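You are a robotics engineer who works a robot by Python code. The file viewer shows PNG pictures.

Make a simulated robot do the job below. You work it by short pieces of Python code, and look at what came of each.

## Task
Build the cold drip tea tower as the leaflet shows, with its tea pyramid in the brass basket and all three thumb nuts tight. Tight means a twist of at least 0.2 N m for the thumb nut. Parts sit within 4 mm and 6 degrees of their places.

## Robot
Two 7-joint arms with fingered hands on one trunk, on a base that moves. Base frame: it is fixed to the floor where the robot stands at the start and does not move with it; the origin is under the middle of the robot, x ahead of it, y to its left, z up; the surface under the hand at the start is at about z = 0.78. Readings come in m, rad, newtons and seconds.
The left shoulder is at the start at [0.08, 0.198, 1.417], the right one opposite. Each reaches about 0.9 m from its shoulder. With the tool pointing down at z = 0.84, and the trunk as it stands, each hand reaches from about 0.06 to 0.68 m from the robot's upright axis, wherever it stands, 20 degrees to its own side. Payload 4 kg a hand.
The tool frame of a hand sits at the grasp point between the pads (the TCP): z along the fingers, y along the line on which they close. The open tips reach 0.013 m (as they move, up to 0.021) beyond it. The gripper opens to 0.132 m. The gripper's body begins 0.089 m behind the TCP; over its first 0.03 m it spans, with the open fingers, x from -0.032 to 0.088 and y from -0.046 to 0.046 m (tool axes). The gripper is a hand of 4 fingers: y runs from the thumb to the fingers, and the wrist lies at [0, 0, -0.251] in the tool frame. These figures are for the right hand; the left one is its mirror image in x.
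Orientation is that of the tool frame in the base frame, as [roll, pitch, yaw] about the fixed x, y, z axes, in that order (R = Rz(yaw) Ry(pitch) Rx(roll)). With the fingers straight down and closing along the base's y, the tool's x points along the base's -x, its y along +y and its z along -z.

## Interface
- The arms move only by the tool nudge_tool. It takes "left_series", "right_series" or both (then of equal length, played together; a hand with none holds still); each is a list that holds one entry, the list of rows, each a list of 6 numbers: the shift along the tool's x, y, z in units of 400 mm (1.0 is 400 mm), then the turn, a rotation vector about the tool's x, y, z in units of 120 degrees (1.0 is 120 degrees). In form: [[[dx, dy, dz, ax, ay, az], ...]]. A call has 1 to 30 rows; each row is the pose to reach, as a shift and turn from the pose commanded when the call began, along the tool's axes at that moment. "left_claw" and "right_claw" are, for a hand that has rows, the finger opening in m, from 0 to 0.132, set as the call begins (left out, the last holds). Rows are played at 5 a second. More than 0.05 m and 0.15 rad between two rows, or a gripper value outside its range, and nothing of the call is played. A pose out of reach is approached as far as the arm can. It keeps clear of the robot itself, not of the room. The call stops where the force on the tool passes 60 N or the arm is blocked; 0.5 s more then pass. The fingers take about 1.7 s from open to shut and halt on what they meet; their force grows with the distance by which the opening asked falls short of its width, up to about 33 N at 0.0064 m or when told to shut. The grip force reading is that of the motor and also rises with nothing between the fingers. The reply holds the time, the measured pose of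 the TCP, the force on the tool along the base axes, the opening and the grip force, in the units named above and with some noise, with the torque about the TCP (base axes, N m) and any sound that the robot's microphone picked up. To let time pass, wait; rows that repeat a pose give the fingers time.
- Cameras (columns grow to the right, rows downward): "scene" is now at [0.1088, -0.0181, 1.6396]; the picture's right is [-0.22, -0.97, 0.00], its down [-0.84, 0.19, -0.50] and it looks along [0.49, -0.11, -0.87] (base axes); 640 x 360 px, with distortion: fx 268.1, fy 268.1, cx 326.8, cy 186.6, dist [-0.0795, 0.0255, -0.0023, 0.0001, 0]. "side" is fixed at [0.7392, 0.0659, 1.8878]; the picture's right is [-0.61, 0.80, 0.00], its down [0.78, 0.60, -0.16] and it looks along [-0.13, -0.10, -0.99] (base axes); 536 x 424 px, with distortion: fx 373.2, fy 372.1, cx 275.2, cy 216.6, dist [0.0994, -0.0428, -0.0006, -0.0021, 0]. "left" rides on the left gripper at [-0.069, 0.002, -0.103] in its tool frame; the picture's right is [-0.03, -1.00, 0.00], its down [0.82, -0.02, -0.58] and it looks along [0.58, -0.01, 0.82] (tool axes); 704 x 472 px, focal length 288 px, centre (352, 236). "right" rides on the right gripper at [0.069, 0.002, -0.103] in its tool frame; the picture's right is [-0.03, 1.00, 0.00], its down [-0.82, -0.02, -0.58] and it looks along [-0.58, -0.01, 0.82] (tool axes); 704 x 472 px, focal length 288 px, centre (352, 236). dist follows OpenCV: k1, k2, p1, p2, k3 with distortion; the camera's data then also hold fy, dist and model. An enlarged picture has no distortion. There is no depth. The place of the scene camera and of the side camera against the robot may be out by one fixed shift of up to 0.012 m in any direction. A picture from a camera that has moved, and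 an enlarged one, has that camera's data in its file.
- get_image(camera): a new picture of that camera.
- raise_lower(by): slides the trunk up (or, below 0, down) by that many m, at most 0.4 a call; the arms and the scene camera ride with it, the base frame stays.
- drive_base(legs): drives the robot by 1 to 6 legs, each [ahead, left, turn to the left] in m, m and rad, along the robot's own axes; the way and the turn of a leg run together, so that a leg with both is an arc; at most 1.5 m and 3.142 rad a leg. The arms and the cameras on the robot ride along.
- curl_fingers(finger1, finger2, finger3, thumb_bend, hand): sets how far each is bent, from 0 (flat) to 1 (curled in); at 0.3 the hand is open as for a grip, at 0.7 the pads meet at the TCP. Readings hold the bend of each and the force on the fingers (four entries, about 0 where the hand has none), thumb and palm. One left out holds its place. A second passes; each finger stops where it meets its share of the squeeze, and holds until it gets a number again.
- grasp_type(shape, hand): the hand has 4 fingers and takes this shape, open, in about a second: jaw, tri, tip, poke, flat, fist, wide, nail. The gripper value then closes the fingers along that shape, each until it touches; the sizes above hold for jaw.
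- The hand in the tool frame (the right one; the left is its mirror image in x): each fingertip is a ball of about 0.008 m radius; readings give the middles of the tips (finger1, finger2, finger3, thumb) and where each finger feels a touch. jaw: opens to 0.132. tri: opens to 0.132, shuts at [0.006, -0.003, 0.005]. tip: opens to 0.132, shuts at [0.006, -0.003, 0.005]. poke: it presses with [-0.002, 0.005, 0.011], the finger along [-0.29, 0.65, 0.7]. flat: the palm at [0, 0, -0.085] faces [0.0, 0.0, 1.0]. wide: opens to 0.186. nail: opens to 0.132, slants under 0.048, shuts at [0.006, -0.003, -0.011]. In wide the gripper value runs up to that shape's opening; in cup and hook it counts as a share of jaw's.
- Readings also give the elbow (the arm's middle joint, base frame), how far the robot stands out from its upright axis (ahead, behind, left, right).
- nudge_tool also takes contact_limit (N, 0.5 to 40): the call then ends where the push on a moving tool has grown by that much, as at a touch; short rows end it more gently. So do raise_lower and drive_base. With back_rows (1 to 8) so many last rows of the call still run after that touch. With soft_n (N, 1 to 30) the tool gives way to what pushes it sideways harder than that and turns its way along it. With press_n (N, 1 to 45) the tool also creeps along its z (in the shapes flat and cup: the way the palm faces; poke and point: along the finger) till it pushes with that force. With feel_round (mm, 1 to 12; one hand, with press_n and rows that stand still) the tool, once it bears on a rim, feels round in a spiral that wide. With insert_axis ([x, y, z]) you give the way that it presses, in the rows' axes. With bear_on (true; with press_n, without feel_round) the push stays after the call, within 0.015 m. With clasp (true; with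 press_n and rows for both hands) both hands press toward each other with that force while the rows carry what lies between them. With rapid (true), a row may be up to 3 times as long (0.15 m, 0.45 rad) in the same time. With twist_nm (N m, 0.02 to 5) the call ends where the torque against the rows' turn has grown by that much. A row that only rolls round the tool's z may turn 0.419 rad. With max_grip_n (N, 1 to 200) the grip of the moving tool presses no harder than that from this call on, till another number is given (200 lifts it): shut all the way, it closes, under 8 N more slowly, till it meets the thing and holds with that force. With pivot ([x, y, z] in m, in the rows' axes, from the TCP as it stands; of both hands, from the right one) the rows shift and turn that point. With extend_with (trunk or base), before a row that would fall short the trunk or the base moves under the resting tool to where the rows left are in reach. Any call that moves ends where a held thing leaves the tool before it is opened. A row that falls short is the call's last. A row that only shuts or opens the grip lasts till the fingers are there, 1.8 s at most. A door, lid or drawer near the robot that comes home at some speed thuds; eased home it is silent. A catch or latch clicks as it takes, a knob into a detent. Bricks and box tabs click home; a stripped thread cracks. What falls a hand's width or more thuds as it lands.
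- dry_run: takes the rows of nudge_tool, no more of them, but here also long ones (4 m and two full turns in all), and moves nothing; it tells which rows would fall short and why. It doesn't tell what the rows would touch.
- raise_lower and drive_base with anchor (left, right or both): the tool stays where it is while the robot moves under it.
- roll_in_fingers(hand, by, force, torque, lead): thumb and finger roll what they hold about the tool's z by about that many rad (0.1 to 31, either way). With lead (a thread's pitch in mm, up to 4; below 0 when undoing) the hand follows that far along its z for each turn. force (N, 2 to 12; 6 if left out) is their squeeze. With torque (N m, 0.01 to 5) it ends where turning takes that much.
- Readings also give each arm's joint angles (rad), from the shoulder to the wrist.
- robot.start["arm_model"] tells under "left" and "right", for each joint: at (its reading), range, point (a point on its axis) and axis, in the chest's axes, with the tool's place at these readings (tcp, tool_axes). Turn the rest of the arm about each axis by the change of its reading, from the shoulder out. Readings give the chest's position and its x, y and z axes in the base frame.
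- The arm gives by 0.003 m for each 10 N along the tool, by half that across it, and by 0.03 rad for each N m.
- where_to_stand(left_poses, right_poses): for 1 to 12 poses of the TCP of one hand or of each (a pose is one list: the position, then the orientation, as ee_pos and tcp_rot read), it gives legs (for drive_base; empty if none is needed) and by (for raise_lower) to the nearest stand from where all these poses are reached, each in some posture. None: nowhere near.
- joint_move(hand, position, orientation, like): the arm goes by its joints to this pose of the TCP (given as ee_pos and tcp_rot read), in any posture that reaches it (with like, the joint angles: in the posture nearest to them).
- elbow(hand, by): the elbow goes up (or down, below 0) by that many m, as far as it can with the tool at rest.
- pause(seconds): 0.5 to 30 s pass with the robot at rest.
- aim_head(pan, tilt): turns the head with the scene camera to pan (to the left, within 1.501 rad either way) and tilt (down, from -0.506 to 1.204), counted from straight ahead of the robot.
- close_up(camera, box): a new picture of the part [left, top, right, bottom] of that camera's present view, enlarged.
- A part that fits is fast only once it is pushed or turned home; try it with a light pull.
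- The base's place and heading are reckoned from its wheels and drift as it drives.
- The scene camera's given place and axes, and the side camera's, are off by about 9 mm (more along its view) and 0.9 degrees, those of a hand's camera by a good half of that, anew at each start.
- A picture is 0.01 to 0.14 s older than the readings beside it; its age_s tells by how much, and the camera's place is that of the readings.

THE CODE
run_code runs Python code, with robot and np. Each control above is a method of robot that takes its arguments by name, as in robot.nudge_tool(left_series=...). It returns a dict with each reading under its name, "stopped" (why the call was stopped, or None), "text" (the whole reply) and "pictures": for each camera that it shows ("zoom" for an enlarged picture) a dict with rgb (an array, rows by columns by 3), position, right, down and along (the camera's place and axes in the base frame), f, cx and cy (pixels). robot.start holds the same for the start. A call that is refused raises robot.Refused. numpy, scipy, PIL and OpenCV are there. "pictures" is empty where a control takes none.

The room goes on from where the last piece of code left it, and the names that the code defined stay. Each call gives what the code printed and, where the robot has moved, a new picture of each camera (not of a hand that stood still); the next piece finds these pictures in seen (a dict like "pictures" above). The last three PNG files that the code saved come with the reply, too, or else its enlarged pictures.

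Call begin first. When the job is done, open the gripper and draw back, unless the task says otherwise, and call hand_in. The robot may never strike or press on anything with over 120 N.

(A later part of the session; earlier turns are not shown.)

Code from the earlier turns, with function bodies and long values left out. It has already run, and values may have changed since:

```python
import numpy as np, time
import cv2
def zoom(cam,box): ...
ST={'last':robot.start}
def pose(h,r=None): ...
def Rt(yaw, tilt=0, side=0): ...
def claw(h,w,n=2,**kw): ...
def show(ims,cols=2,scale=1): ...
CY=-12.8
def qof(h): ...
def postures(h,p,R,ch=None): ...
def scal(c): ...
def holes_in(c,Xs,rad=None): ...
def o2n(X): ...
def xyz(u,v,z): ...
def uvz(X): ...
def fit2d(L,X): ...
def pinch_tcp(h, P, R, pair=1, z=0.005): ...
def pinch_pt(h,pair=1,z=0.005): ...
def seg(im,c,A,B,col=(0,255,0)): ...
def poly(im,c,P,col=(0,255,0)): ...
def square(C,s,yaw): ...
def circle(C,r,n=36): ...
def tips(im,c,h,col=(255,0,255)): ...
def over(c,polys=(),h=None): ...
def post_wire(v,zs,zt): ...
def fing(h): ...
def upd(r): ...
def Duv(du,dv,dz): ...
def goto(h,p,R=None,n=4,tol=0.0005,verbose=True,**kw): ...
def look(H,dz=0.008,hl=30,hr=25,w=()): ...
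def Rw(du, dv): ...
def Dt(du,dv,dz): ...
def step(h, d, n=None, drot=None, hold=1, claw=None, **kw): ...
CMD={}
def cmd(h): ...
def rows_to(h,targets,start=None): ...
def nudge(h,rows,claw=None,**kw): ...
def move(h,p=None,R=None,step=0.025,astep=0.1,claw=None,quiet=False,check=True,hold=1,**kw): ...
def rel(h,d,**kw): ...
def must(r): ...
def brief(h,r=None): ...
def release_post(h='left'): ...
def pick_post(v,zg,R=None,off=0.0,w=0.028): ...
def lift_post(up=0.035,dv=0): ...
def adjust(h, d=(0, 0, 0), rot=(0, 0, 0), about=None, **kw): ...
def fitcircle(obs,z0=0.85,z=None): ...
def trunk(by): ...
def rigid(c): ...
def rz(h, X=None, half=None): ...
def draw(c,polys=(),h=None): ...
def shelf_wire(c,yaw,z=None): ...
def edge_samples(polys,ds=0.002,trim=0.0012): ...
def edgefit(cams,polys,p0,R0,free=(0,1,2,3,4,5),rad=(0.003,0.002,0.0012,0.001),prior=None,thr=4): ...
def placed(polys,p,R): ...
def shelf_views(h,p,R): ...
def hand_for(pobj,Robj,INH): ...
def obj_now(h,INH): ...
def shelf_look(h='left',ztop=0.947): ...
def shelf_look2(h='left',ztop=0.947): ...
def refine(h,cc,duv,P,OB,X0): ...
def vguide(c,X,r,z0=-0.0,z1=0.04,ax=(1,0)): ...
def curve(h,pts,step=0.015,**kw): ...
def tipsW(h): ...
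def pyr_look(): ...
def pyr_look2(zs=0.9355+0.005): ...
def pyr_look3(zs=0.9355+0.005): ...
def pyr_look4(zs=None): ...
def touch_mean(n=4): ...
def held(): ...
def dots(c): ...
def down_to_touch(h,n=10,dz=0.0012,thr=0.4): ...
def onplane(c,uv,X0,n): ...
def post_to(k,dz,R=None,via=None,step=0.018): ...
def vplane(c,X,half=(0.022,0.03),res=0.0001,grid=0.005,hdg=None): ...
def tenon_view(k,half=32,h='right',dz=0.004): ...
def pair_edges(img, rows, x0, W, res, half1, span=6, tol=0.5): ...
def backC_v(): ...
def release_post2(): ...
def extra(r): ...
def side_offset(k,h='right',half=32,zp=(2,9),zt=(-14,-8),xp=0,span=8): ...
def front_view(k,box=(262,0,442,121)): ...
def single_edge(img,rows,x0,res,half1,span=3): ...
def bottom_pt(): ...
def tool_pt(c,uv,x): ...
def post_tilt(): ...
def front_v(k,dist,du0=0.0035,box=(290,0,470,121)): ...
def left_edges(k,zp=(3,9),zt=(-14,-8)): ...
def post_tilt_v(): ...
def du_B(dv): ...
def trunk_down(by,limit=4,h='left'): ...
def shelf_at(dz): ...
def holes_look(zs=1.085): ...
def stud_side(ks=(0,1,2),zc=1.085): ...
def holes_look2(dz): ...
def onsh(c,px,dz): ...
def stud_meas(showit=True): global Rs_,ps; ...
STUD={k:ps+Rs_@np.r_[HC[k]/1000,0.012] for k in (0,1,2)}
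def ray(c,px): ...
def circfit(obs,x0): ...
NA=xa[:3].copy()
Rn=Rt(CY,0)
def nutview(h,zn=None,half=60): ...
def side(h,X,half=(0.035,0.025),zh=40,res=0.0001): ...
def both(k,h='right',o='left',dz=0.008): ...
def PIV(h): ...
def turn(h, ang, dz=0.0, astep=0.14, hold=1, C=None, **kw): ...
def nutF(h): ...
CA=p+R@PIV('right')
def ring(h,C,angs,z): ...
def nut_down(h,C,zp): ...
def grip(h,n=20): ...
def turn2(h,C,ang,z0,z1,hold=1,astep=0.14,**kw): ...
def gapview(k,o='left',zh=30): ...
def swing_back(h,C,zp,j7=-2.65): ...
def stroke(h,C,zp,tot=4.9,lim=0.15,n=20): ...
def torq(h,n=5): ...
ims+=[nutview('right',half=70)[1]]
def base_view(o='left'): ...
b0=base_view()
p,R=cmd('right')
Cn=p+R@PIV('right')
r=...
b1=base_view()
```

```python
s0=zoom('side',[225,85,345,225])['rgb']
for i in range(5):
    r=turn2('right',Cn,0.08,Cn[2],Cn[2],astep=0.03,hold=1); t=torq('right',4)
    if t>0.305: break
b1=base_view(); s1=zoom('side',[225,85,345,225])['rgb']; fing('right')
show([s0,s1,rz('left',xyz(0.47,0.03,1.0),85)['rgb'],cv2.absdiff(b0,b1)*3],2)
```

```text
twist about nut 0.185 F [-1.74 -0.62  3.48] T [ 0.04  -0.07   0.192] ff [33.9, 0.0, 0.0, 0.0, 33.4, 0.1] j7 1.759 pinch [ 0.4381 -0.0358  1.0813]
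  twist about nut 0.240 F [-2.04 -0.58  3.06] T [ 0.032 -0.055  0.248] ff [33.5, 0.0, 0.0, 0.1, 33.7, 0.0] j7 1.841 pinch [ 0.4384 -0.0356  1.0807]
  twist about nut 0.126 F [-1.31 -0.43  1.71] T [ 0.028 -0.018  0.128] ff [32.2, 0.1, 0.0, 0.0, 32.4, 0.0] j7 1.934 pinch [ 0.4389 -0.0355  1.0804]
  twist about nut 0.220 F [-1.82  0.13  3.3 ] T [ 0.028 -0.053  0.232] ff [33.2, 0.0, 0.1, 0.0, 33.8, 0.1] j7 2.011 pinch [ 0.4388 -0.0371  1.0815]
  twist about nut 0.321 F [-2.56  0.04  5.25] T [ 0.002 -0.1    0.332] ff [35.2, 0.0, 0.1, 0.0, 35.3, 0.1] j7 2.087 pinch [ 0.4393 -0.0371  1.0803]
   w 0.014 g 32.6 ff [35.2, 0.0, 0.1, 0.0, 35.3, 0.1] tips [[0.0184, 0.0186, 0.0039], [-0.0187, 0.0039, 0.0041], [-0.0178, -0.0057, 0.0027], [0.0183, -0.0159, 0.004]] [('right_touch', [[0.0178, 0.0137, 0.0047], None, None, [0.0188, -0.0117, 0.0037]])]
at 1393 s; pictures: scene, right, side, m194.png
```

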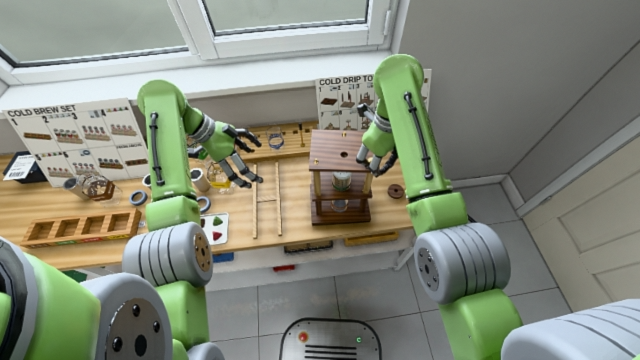

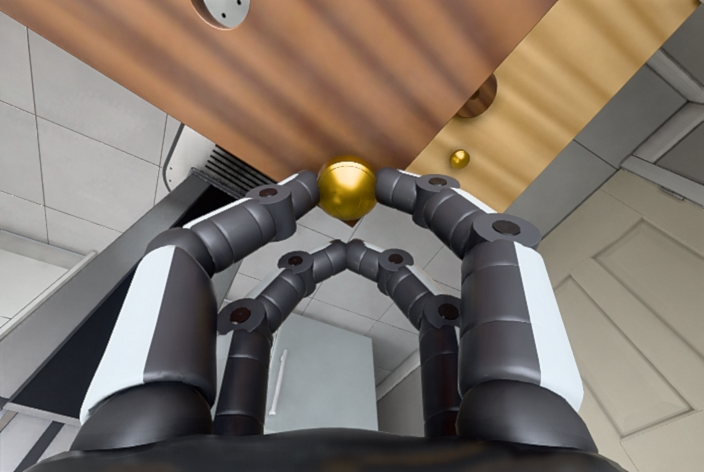

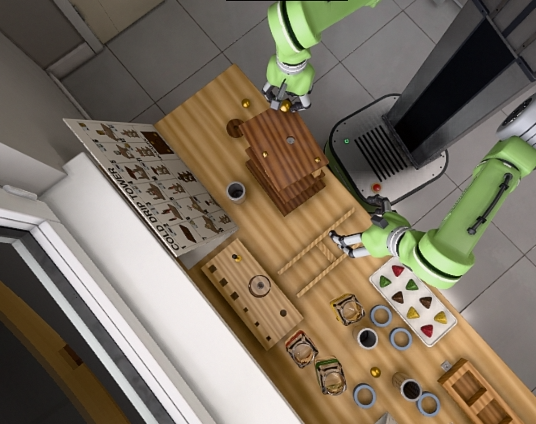

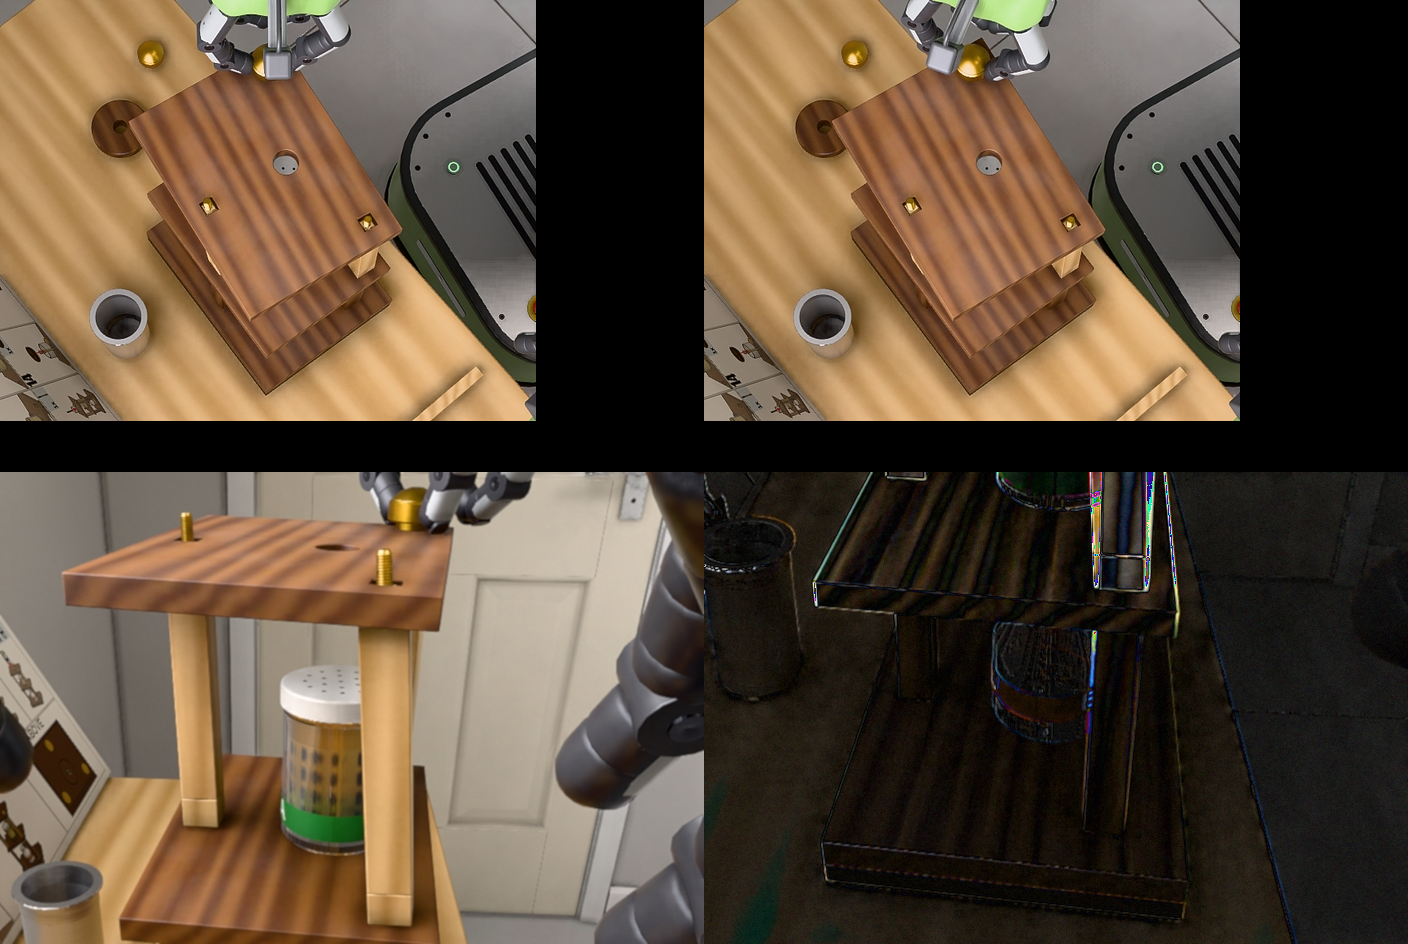

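```python
for i in range(2):
    r=turn2('right',Cn,0.07,Cn[2],Cn[2],astep=0.03,hold=1); t=torq('right',4); print(r['text'].split('\n')[0][:200])
    if t>0.36: break
claw('right',0.044,4); brief('right')
rel('right',[0,0,0.03],step=0.01,check=False)
s2=zoom('side',[225,85,345,225])['rgb']
show([s2,rz('left',xyz(0.47,0.03,1.0),85)['rgb'],gapview(0)],2)
```

```text
twist about nut 0.318 F [-2.52  0.1   3.63] T [-0.002 -0.058  0.328] ff [34.8, 0.0, 0.1, 0.1, 35.0, 0.1] j7 2.169 pinch [ 0.4392 -0.0368  1.0803]
time_s: 1394.2
  twist about nut 0.247 F [-1.63 -0.56  5.54] T [ 0.002 -0.108  0.24 ] ff [36.3, 0.0, 0.1, 0.1, 34.2, 0.0] j7 2.243 pinch [ 0.4388 -0.0354  1.0802]
time_s: 1397.5
r uvz [ 0.4211 -0.0419  1.0888] rpy [180.   -0.1   7.6] F [0.2, 0.0, 0.1] T [-0.01, 0.03, -0.01] w 0.0445 g 0.1 
r uvz [ 0.4211 -0.0401  1.1177] rpy [180.   -0.1   7.6] F [-0.2, 0.3, -0.4] T [0.01, -0.01, 0.01] w 0.0444 g 0.0 
view -92.8 cam [0.4858 0.391  1.1299]
at 1404 s; pictures: scene, right, side, m195.png
```

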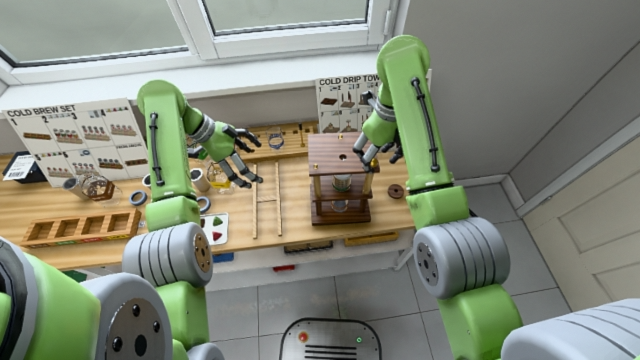

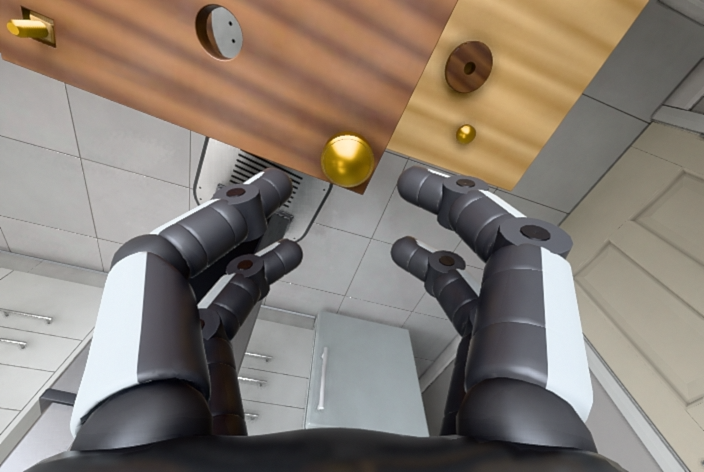

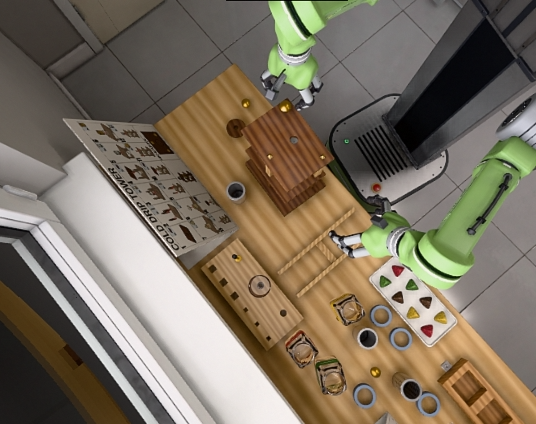

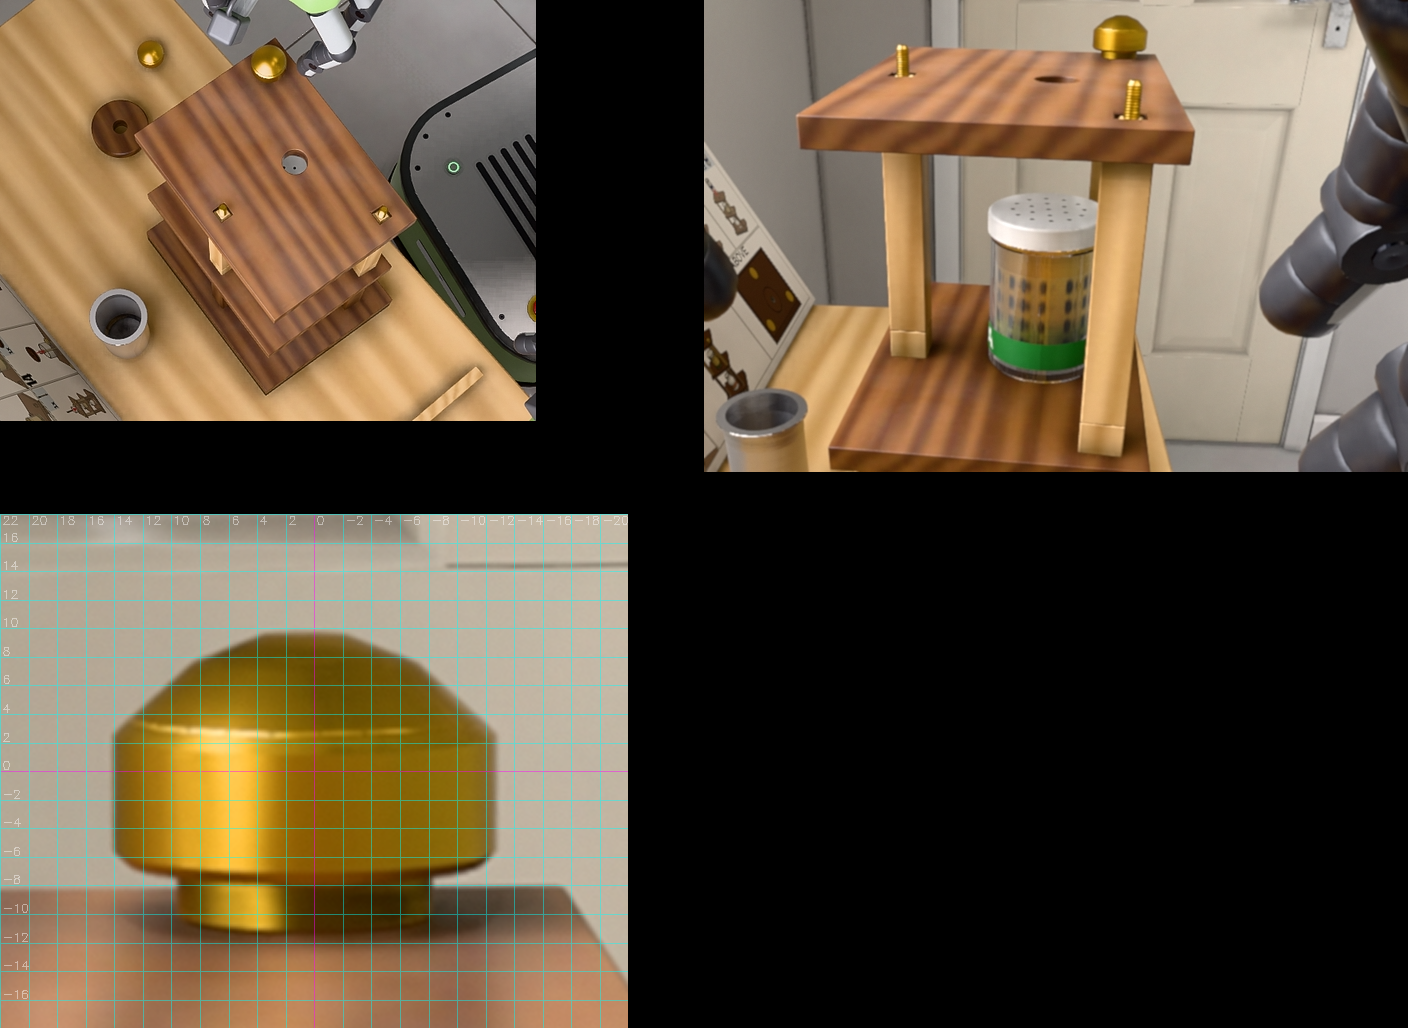

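```python
move('right',xyz(0.46,-0.20,1.11),Rt(CY-80,0),astep=0.13)
move('right',xyz(0.45,-0.222,0.98),Rn,astep=0.13)
print(ST['last']['right_joint angles'],ST['last']['chest position'])
P=pinch_tcp('right',NA+Duv(-0.0015,-0.0005,0),Rn)
move('right',np.r_[P[:2],0.815],Rn,step=0.02,hold=2)
c,im=nutview('right',0.7905); show([im],1)
```

```text
r uvz [ 0.4597 -0.2     1.1099] rpy [-180.    -0.1   87. ] F [0.1, -0.4, -0.9] T [-0.03, 0.0, 0.05] w 0.0444 g 0.1 
r uvz [ 0.4511 -0.2238  0.9806] rpy [-180.     0.   167.2] F [-0.2, 0.3, 0.1] T [-0.03, 0.04, 0.01] w 0.0444 g 0.1 
[0.147, 0.185, 0.742, 0.958, 0.923, -2.416, -0.965] [-0.0237, 0.1497, 1.4094]
r uvz [ 0.449  -0.2219  0.8143] rpy [-179.9   -0.1  166.8] F [-0.5, -0.3, 0.2] T [0.01, 0.01, 0.04] w 0.0444 g 0.1
at 1413 s; pictures: scene, right, side, m196.png
```

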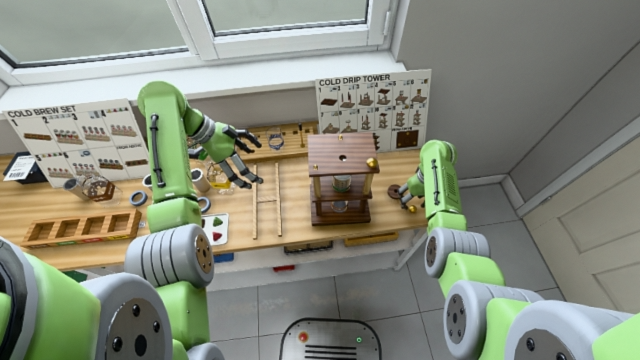

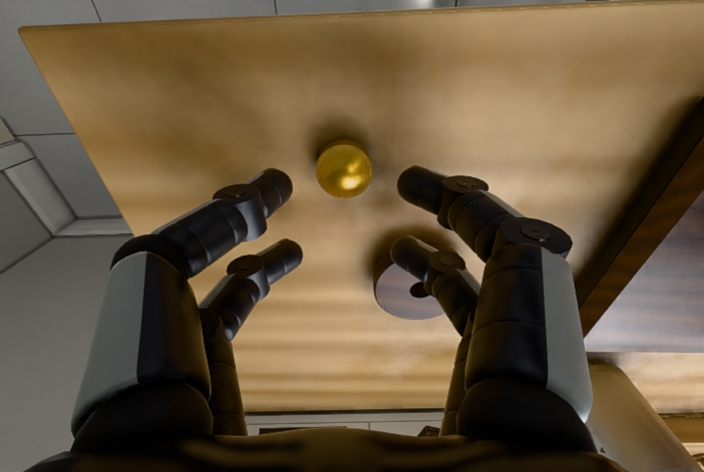

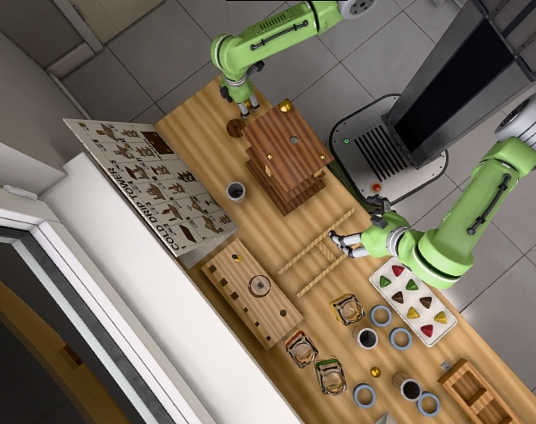

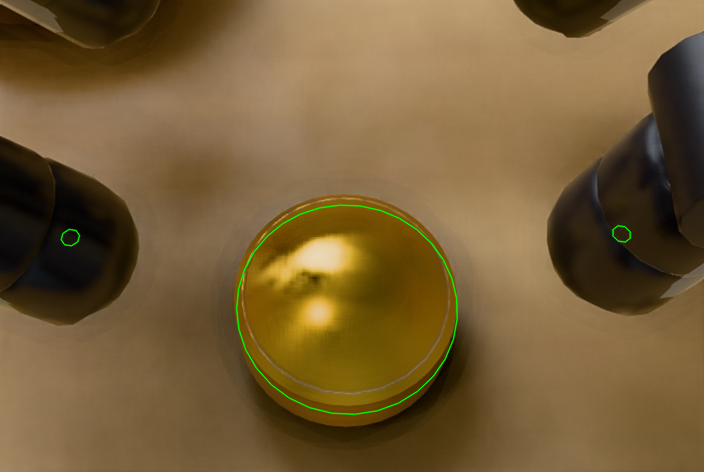

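```python
move('right',np.r_[P[:2],0.799],Rn,step=0.006,check=False,quiet=True)
down_to_touch('right',n=8)
rel('right',[0,0,0.001],step=0.002,check=False,quiet=True)
r=claw('right',0.0,8,max_grip_n=20); brief('right'); fing('right')
c,im=nutview('right')
rel('right',[0,0,0.04],step=0.008,check=False); fing('right')
c,im2=nutview('right'); show([im,im2],2)
```

```text
touch at [ 0.4497 -0.2231  0.7943] cmd [ 0.4485 -0.2225  0.7932] [0.0, 0.7, 0.3, 0.0, 0.0, 0.0] [None, [-0.0188, 0.0299, 0.015], None, None]
r uvz [ 0.4496 -0.2231  0.7942] rpy [-179.9   -0.1  167. ] F [-0.8, -0.1, -0.7] T [0.0, -0.02, 0.02] w 0.0131 g 20.0 
   w 0.0131 g 20.0 ff [18.0, 0.0, 0.0, 0.0, 18.0, 0.0] tips [[0.0187, 0.0195, 0.0044], [-0.0177, 0.0037, 0.0035], [-0.0175, -0.0058, 0.0037], [0.0195, -0.0162, 0.0043]] [('right_touch', [[0.0193, 0.0144, 0.0032], None, None, [0.0175, -0.011, 0.005]])]
r uvz [ 0.4482 -0.2211  0.8334] rpy [180.   -0.1 167. ] F [0.8, -0.7, -0.4] T [0.0, 0.0, 0.01] w 0.013 g 19.7 
   w 0.013 g 19.7 ff [18.1, 0.0, 0.0, 0.0, 18.1, 0.0] tips [[0.0187, 0.0195, 0.0044], [-0.0177, 0.0037, 0.0035], [-0.0175, -0.0058, 0.0037], [0.0195, -0.0162, 0.0043]] [('right_touch', [[0.0188, 0.0132, 0.0041], None, None, [0.0174, -0.0106, 0.0056]])]
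at 1422 s; pictures: scene, right, side, m197.png
```

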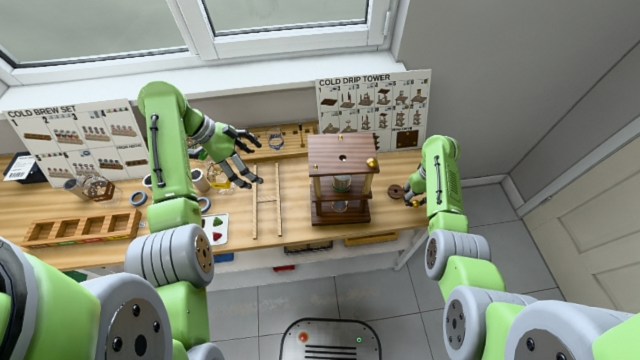

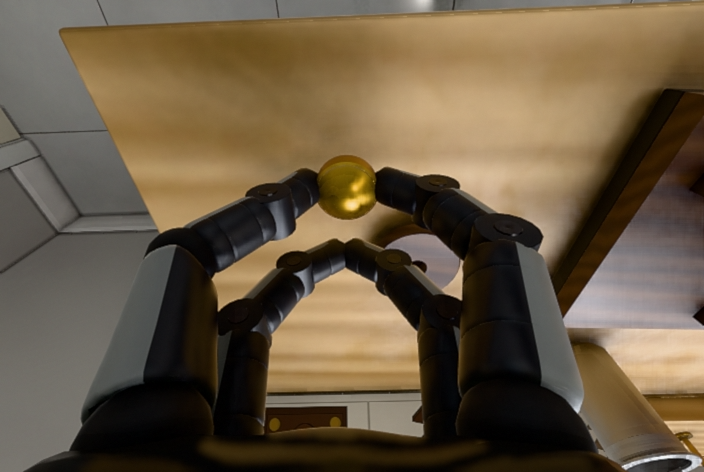

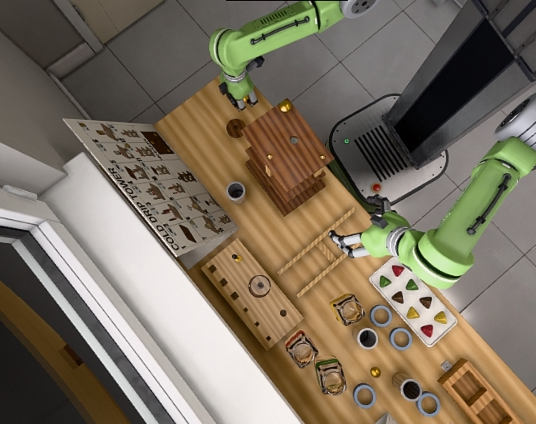

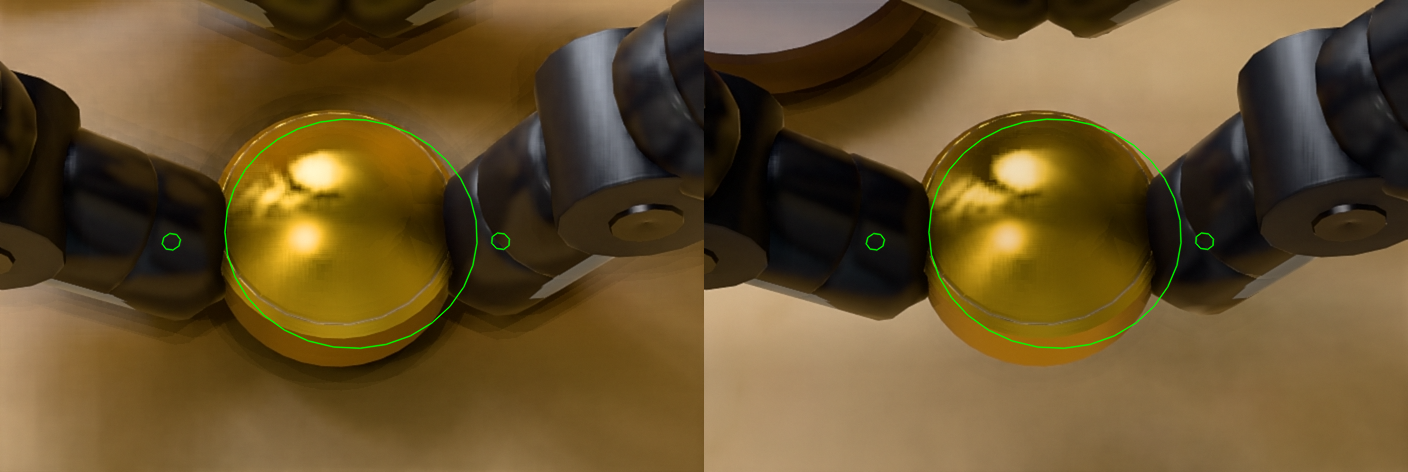

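```python
up=ST['last']['trunk travel left (down, up)'][1]-0.003
if up>0.005: upd(robot.raise_lower(by=up)); CMD.clear()
move('right',xyz(0.48,-0.20,1.13),Rn,step=0.02)
PC=np.r_[STUD[2][:2],1.125]-Rn@PIV('right')
move('right',PC,Rn,step=0.015,quiet=True)
move('right',PC-[0,0,0.012],Rn,step=0.005,hold=2,check=False); fing('right')
print(ST['last']['right_joint angles'],ST['last']['chest position'])
both(2)
```

```text
r uvz [ 0.4804 -0.1954  1.1309] rpy [-179.9    0.   167.4] F [-0.9, -0.1, -0.8] T [0.0, 0.03, 0.0] w 0.013 g 19.7 
r uvz [0.5567 0.0312 1.1174] rpy [-179.9    0.   167.4] F [-0.1, -0.8, -0.7] T [-0.02, 0.02, 0.01] w 0.013 g 19.7 
   w 0.013 g 19.7 ff [18.0, 0.1, 0.1, 0.0, 17.9, 0.0] tips [[0.0187, 0.0195, 0.0044], [-0.0177, 0.0037, 0.0035], [-0.0175, -0.0058, 0.0037], [0.0195, -0.0162, 0.0043]] [('right_touch', [[0.0192, 0.014, 0.0037], None, None, [0.0179, -0.0103, 0.0046]])]
[-0.346, 0.661, 0.874, 0.304, 0.855, -2.323, -0.543] [-0.0239, 0.1493, 1.4269]
view -1.3 cam [0.4847 0.0348 1.2258]
view -78.3 cam [0.487  0.3911 1.147 ]
at 1432 s; pictures: scene, right, left, side, m198.png
```

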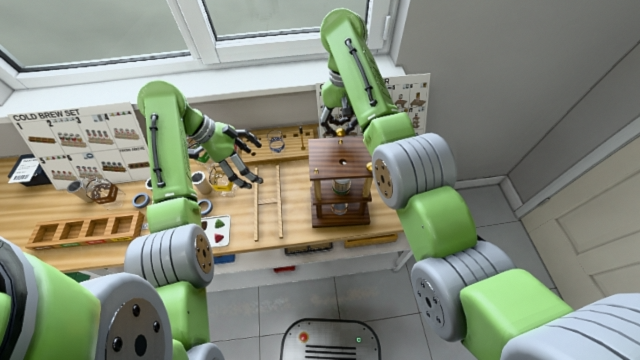

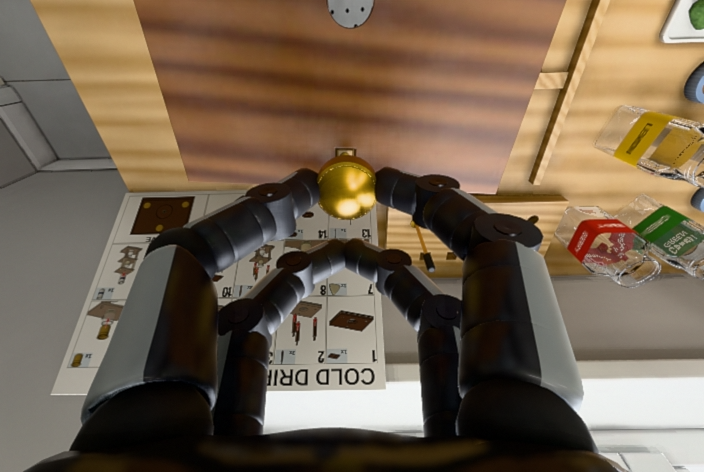

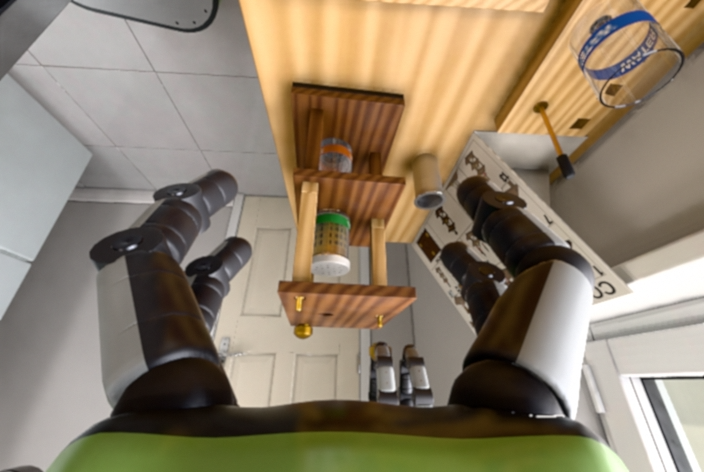

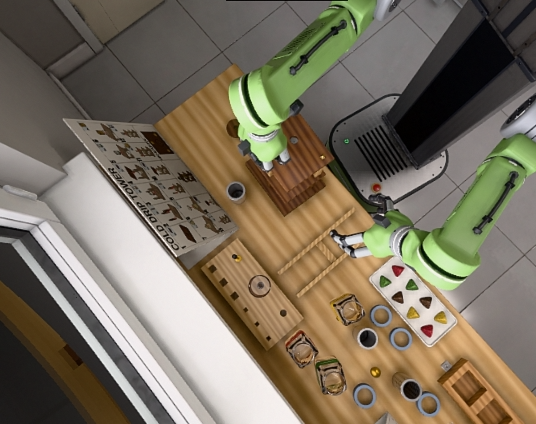

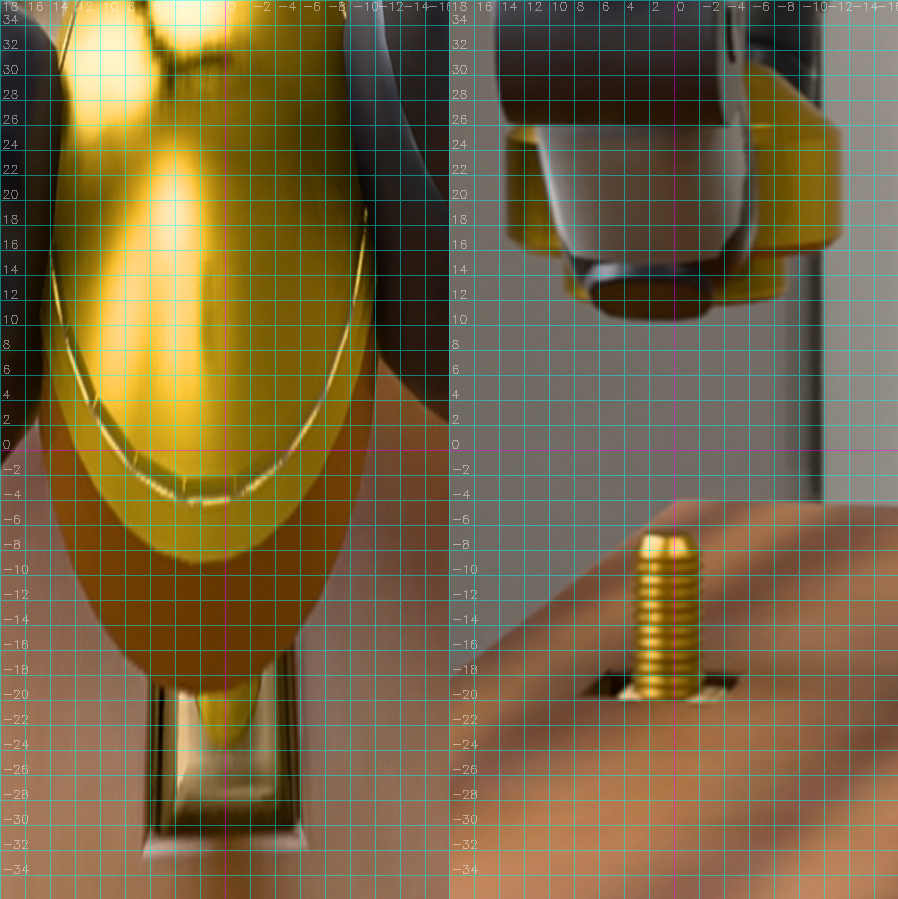

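```python
adjust('right',(0.6,-1.3,-2)); both(2)
```

```text
r uvz [0.5557 0.0292 1.1164] rpy [-179.9    0.   167.4] F [-0.2, 0.2, -1.0] T [0.03, 0.01, 0.0] w 0.013 g 19.4 
view 0.0 cam [0.4853 0.0335 1.2238]
view -78.3 cam [0.487  0.3911 1.147 ]
at 1433 s; pictures: scene, side, m199.png
```

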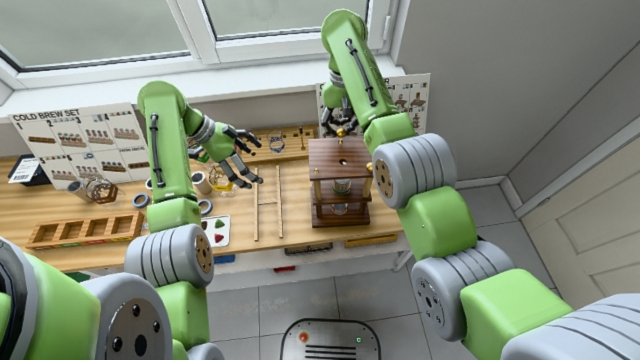

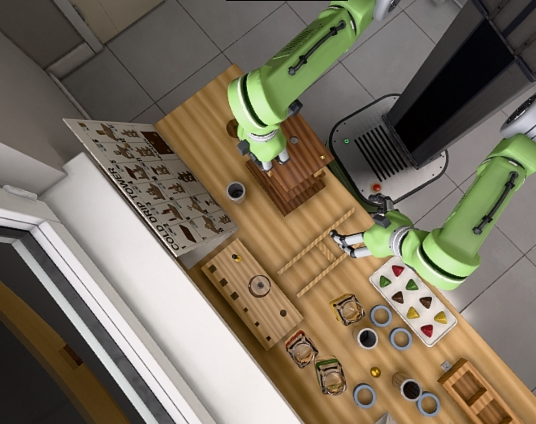

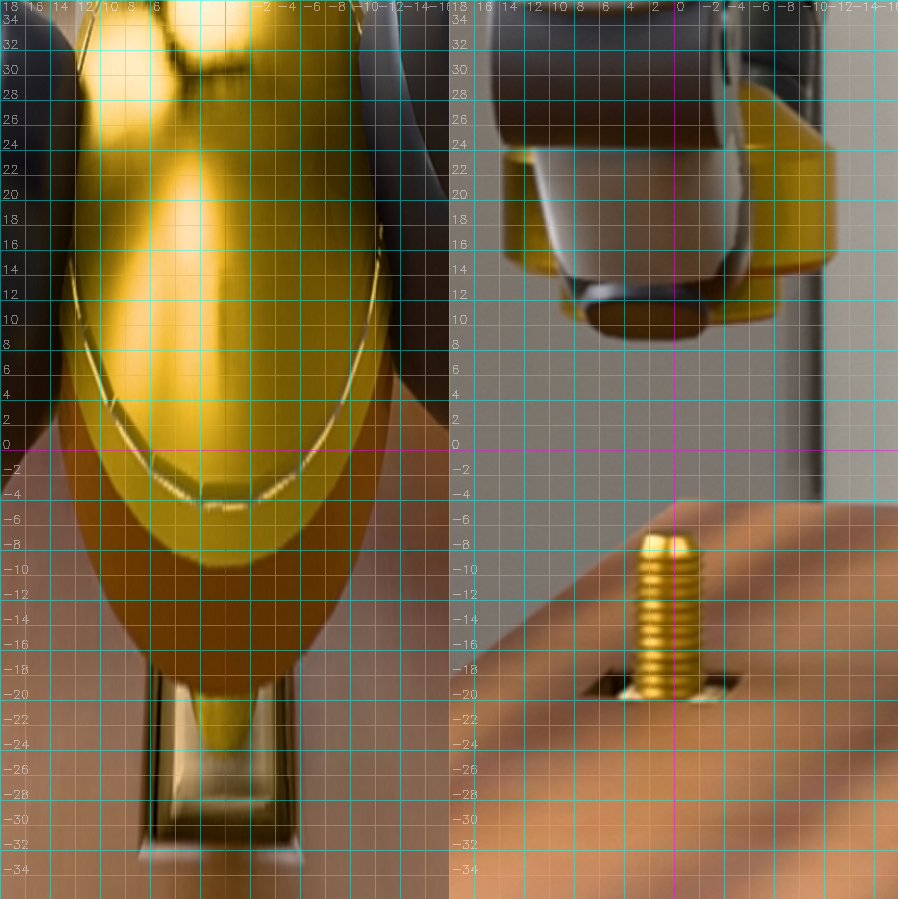

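```python
trunk_down(0.0265,2.5,'right'); nutF('right'); show([gapview(2)],1)
```

```text
trunk: went down 26.7 mm None [-0.0235, 0.1505, 1.4029]
r uvz [0.5569 0.0289 1.0897] rpy [-179.9    0.   167.4] F [0.8, -0.2, 0.5] T [-0.02, 0.01, 0.02] w 0.013 g 19.6 
  pinch at [0.5387 0.0296 1.0846] F [0.73 0.21 0.06] T [0.01 0.04 0.  ] T about nut 0.007 ff [18.2, 0.1, 0.0, 0.1, 18.2, 0.0] j7 -0.545
view -78.1 cam [0.4857 0.3898 1.1208]
at 1436 s; pictures: scene, right, left, side, m200.png
```

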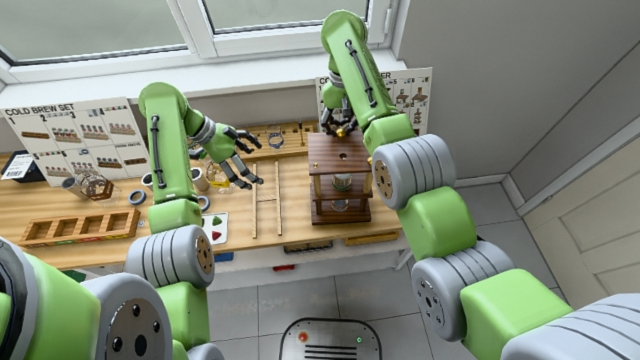

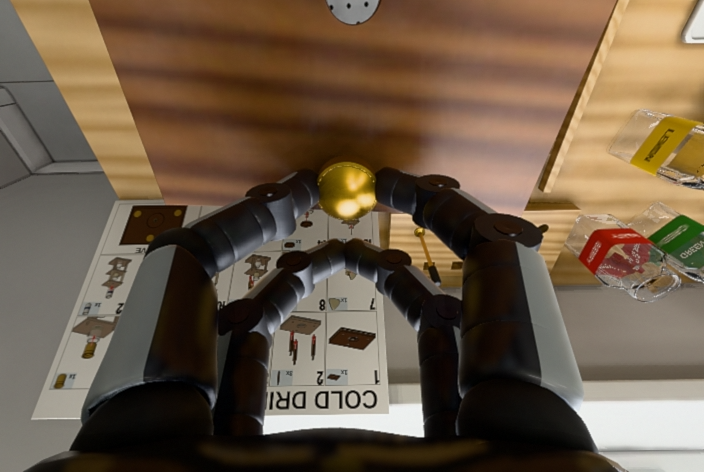

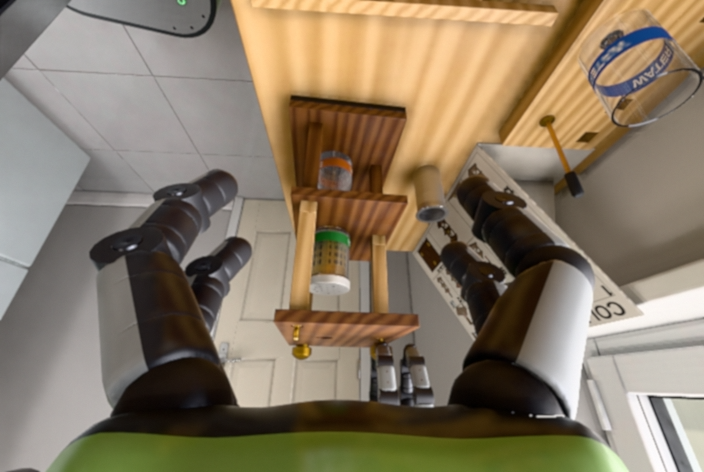

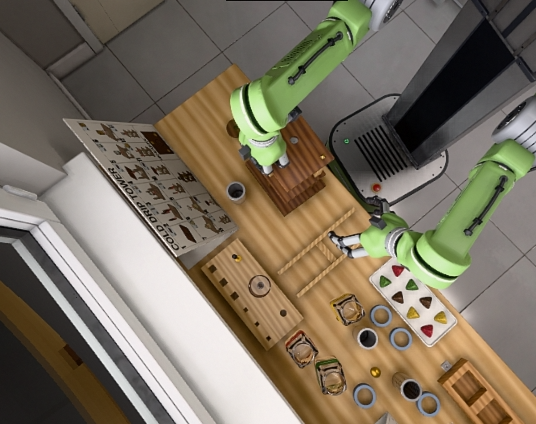

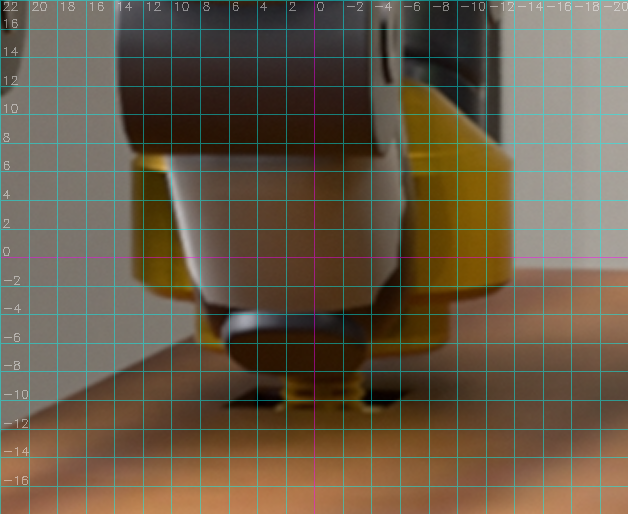

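```python
p,R=cmd('right'); CC=p+R@PIV('right'); print(uvz(CC))
r=turn2('right',CC,2.7,CC[2]-0.0006,CC[2]-0.0013,twist_nm=0.15); print(r['stopped']); nutF('right')
ims=[gapview(2)]
for it in range(2):
    swing_back('right',CC,1.0830,j7=-2.6); 
    if it==0: ims.append(nutview('right',half=70)[1])
    st=stroke('right',CC,1.0830); ims.append(gapview(2))
    if st: break
print(ST['last']['chest position'],ST['last']['right_joint angles']); show(ims,2)
```

```text
[0.5387 0.0296 1.0846]
None
  pinch at [0.5391 0.0303 1.0853] F [ 1.29 -0.16  1.93] T [ 0.01 -0.05  0.  ] T about nut 0.007 ff [19.2, 0.0, 0.0, 0.0, 18.9, 0.0] j7 2.171
view -78.1 cam [0.4857 0.3898 1.1208]
  pinch at [0.5387 0.0292 1.0823] F [-0.07  0.43  0.18] T [ 0.03 -0.02 -0.01] T about nut -0.012 ff [17.8, 0.1, 0.0, 0.0, 17.9, 0.1] j7 -2.463
    None
  pinch at [0.5388 0.0294 1.0826] F [ 0.63  0.05 -0.01] T [0.02 0.   0.04] T about nut 0.046 ff [17.7, 0.0, 0.0, 0.1, 17.2, 0.1] j7 -0.34
    None
  pinch at [0.5392 0.0308 1.0832] F [ 0.3  -0.37 -0.1 ] T [0.   0.03 0.02] T about nut 0.028 ff [17.8, 0.0, 0.0, 0.0, 17.1, 0.1] j7 2.112
view -78.1 cam [0.486  0.3899 1.1502]
  pinch at [0.5392 0.03   1.0828] F [0.47 0.2  0.29] T [ 0.    0.   -0.02] T about nut -0.029 ff [16.6, 0.0, 0.1, 0.1, 16.8, 0.0] j7 -2.346
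    None
  pinch at [0.5377 0.0292 1.0812] F [ 0.95 -0.26 -0.05] T [-0.01 -0.07 -0.01] T about nut -0.004 ff [17.2, 0.1, 0.0, 0.0, 16.7, 0.0] j7 -0.248
    None
  pinch at [0.5395 0.0294 1.082 ] F [ 0.47 -0.33 -0.12] T [-0.06  0.02  0.  ] T about nut 0.007 ff [17.1, 0.0, 0.0, 0.0, 16.7, 0.0] j7 2.222
view -78.2 cam [0.4868 0.3899 1.1678]
[-0.0235, 0.1477, 1.4121] [-0.347, 0.438, 1.161, 0.218, 0.836, -2.295, 2.222]
at 1489 s; pictures: scene, right, left, side, m201.png
```

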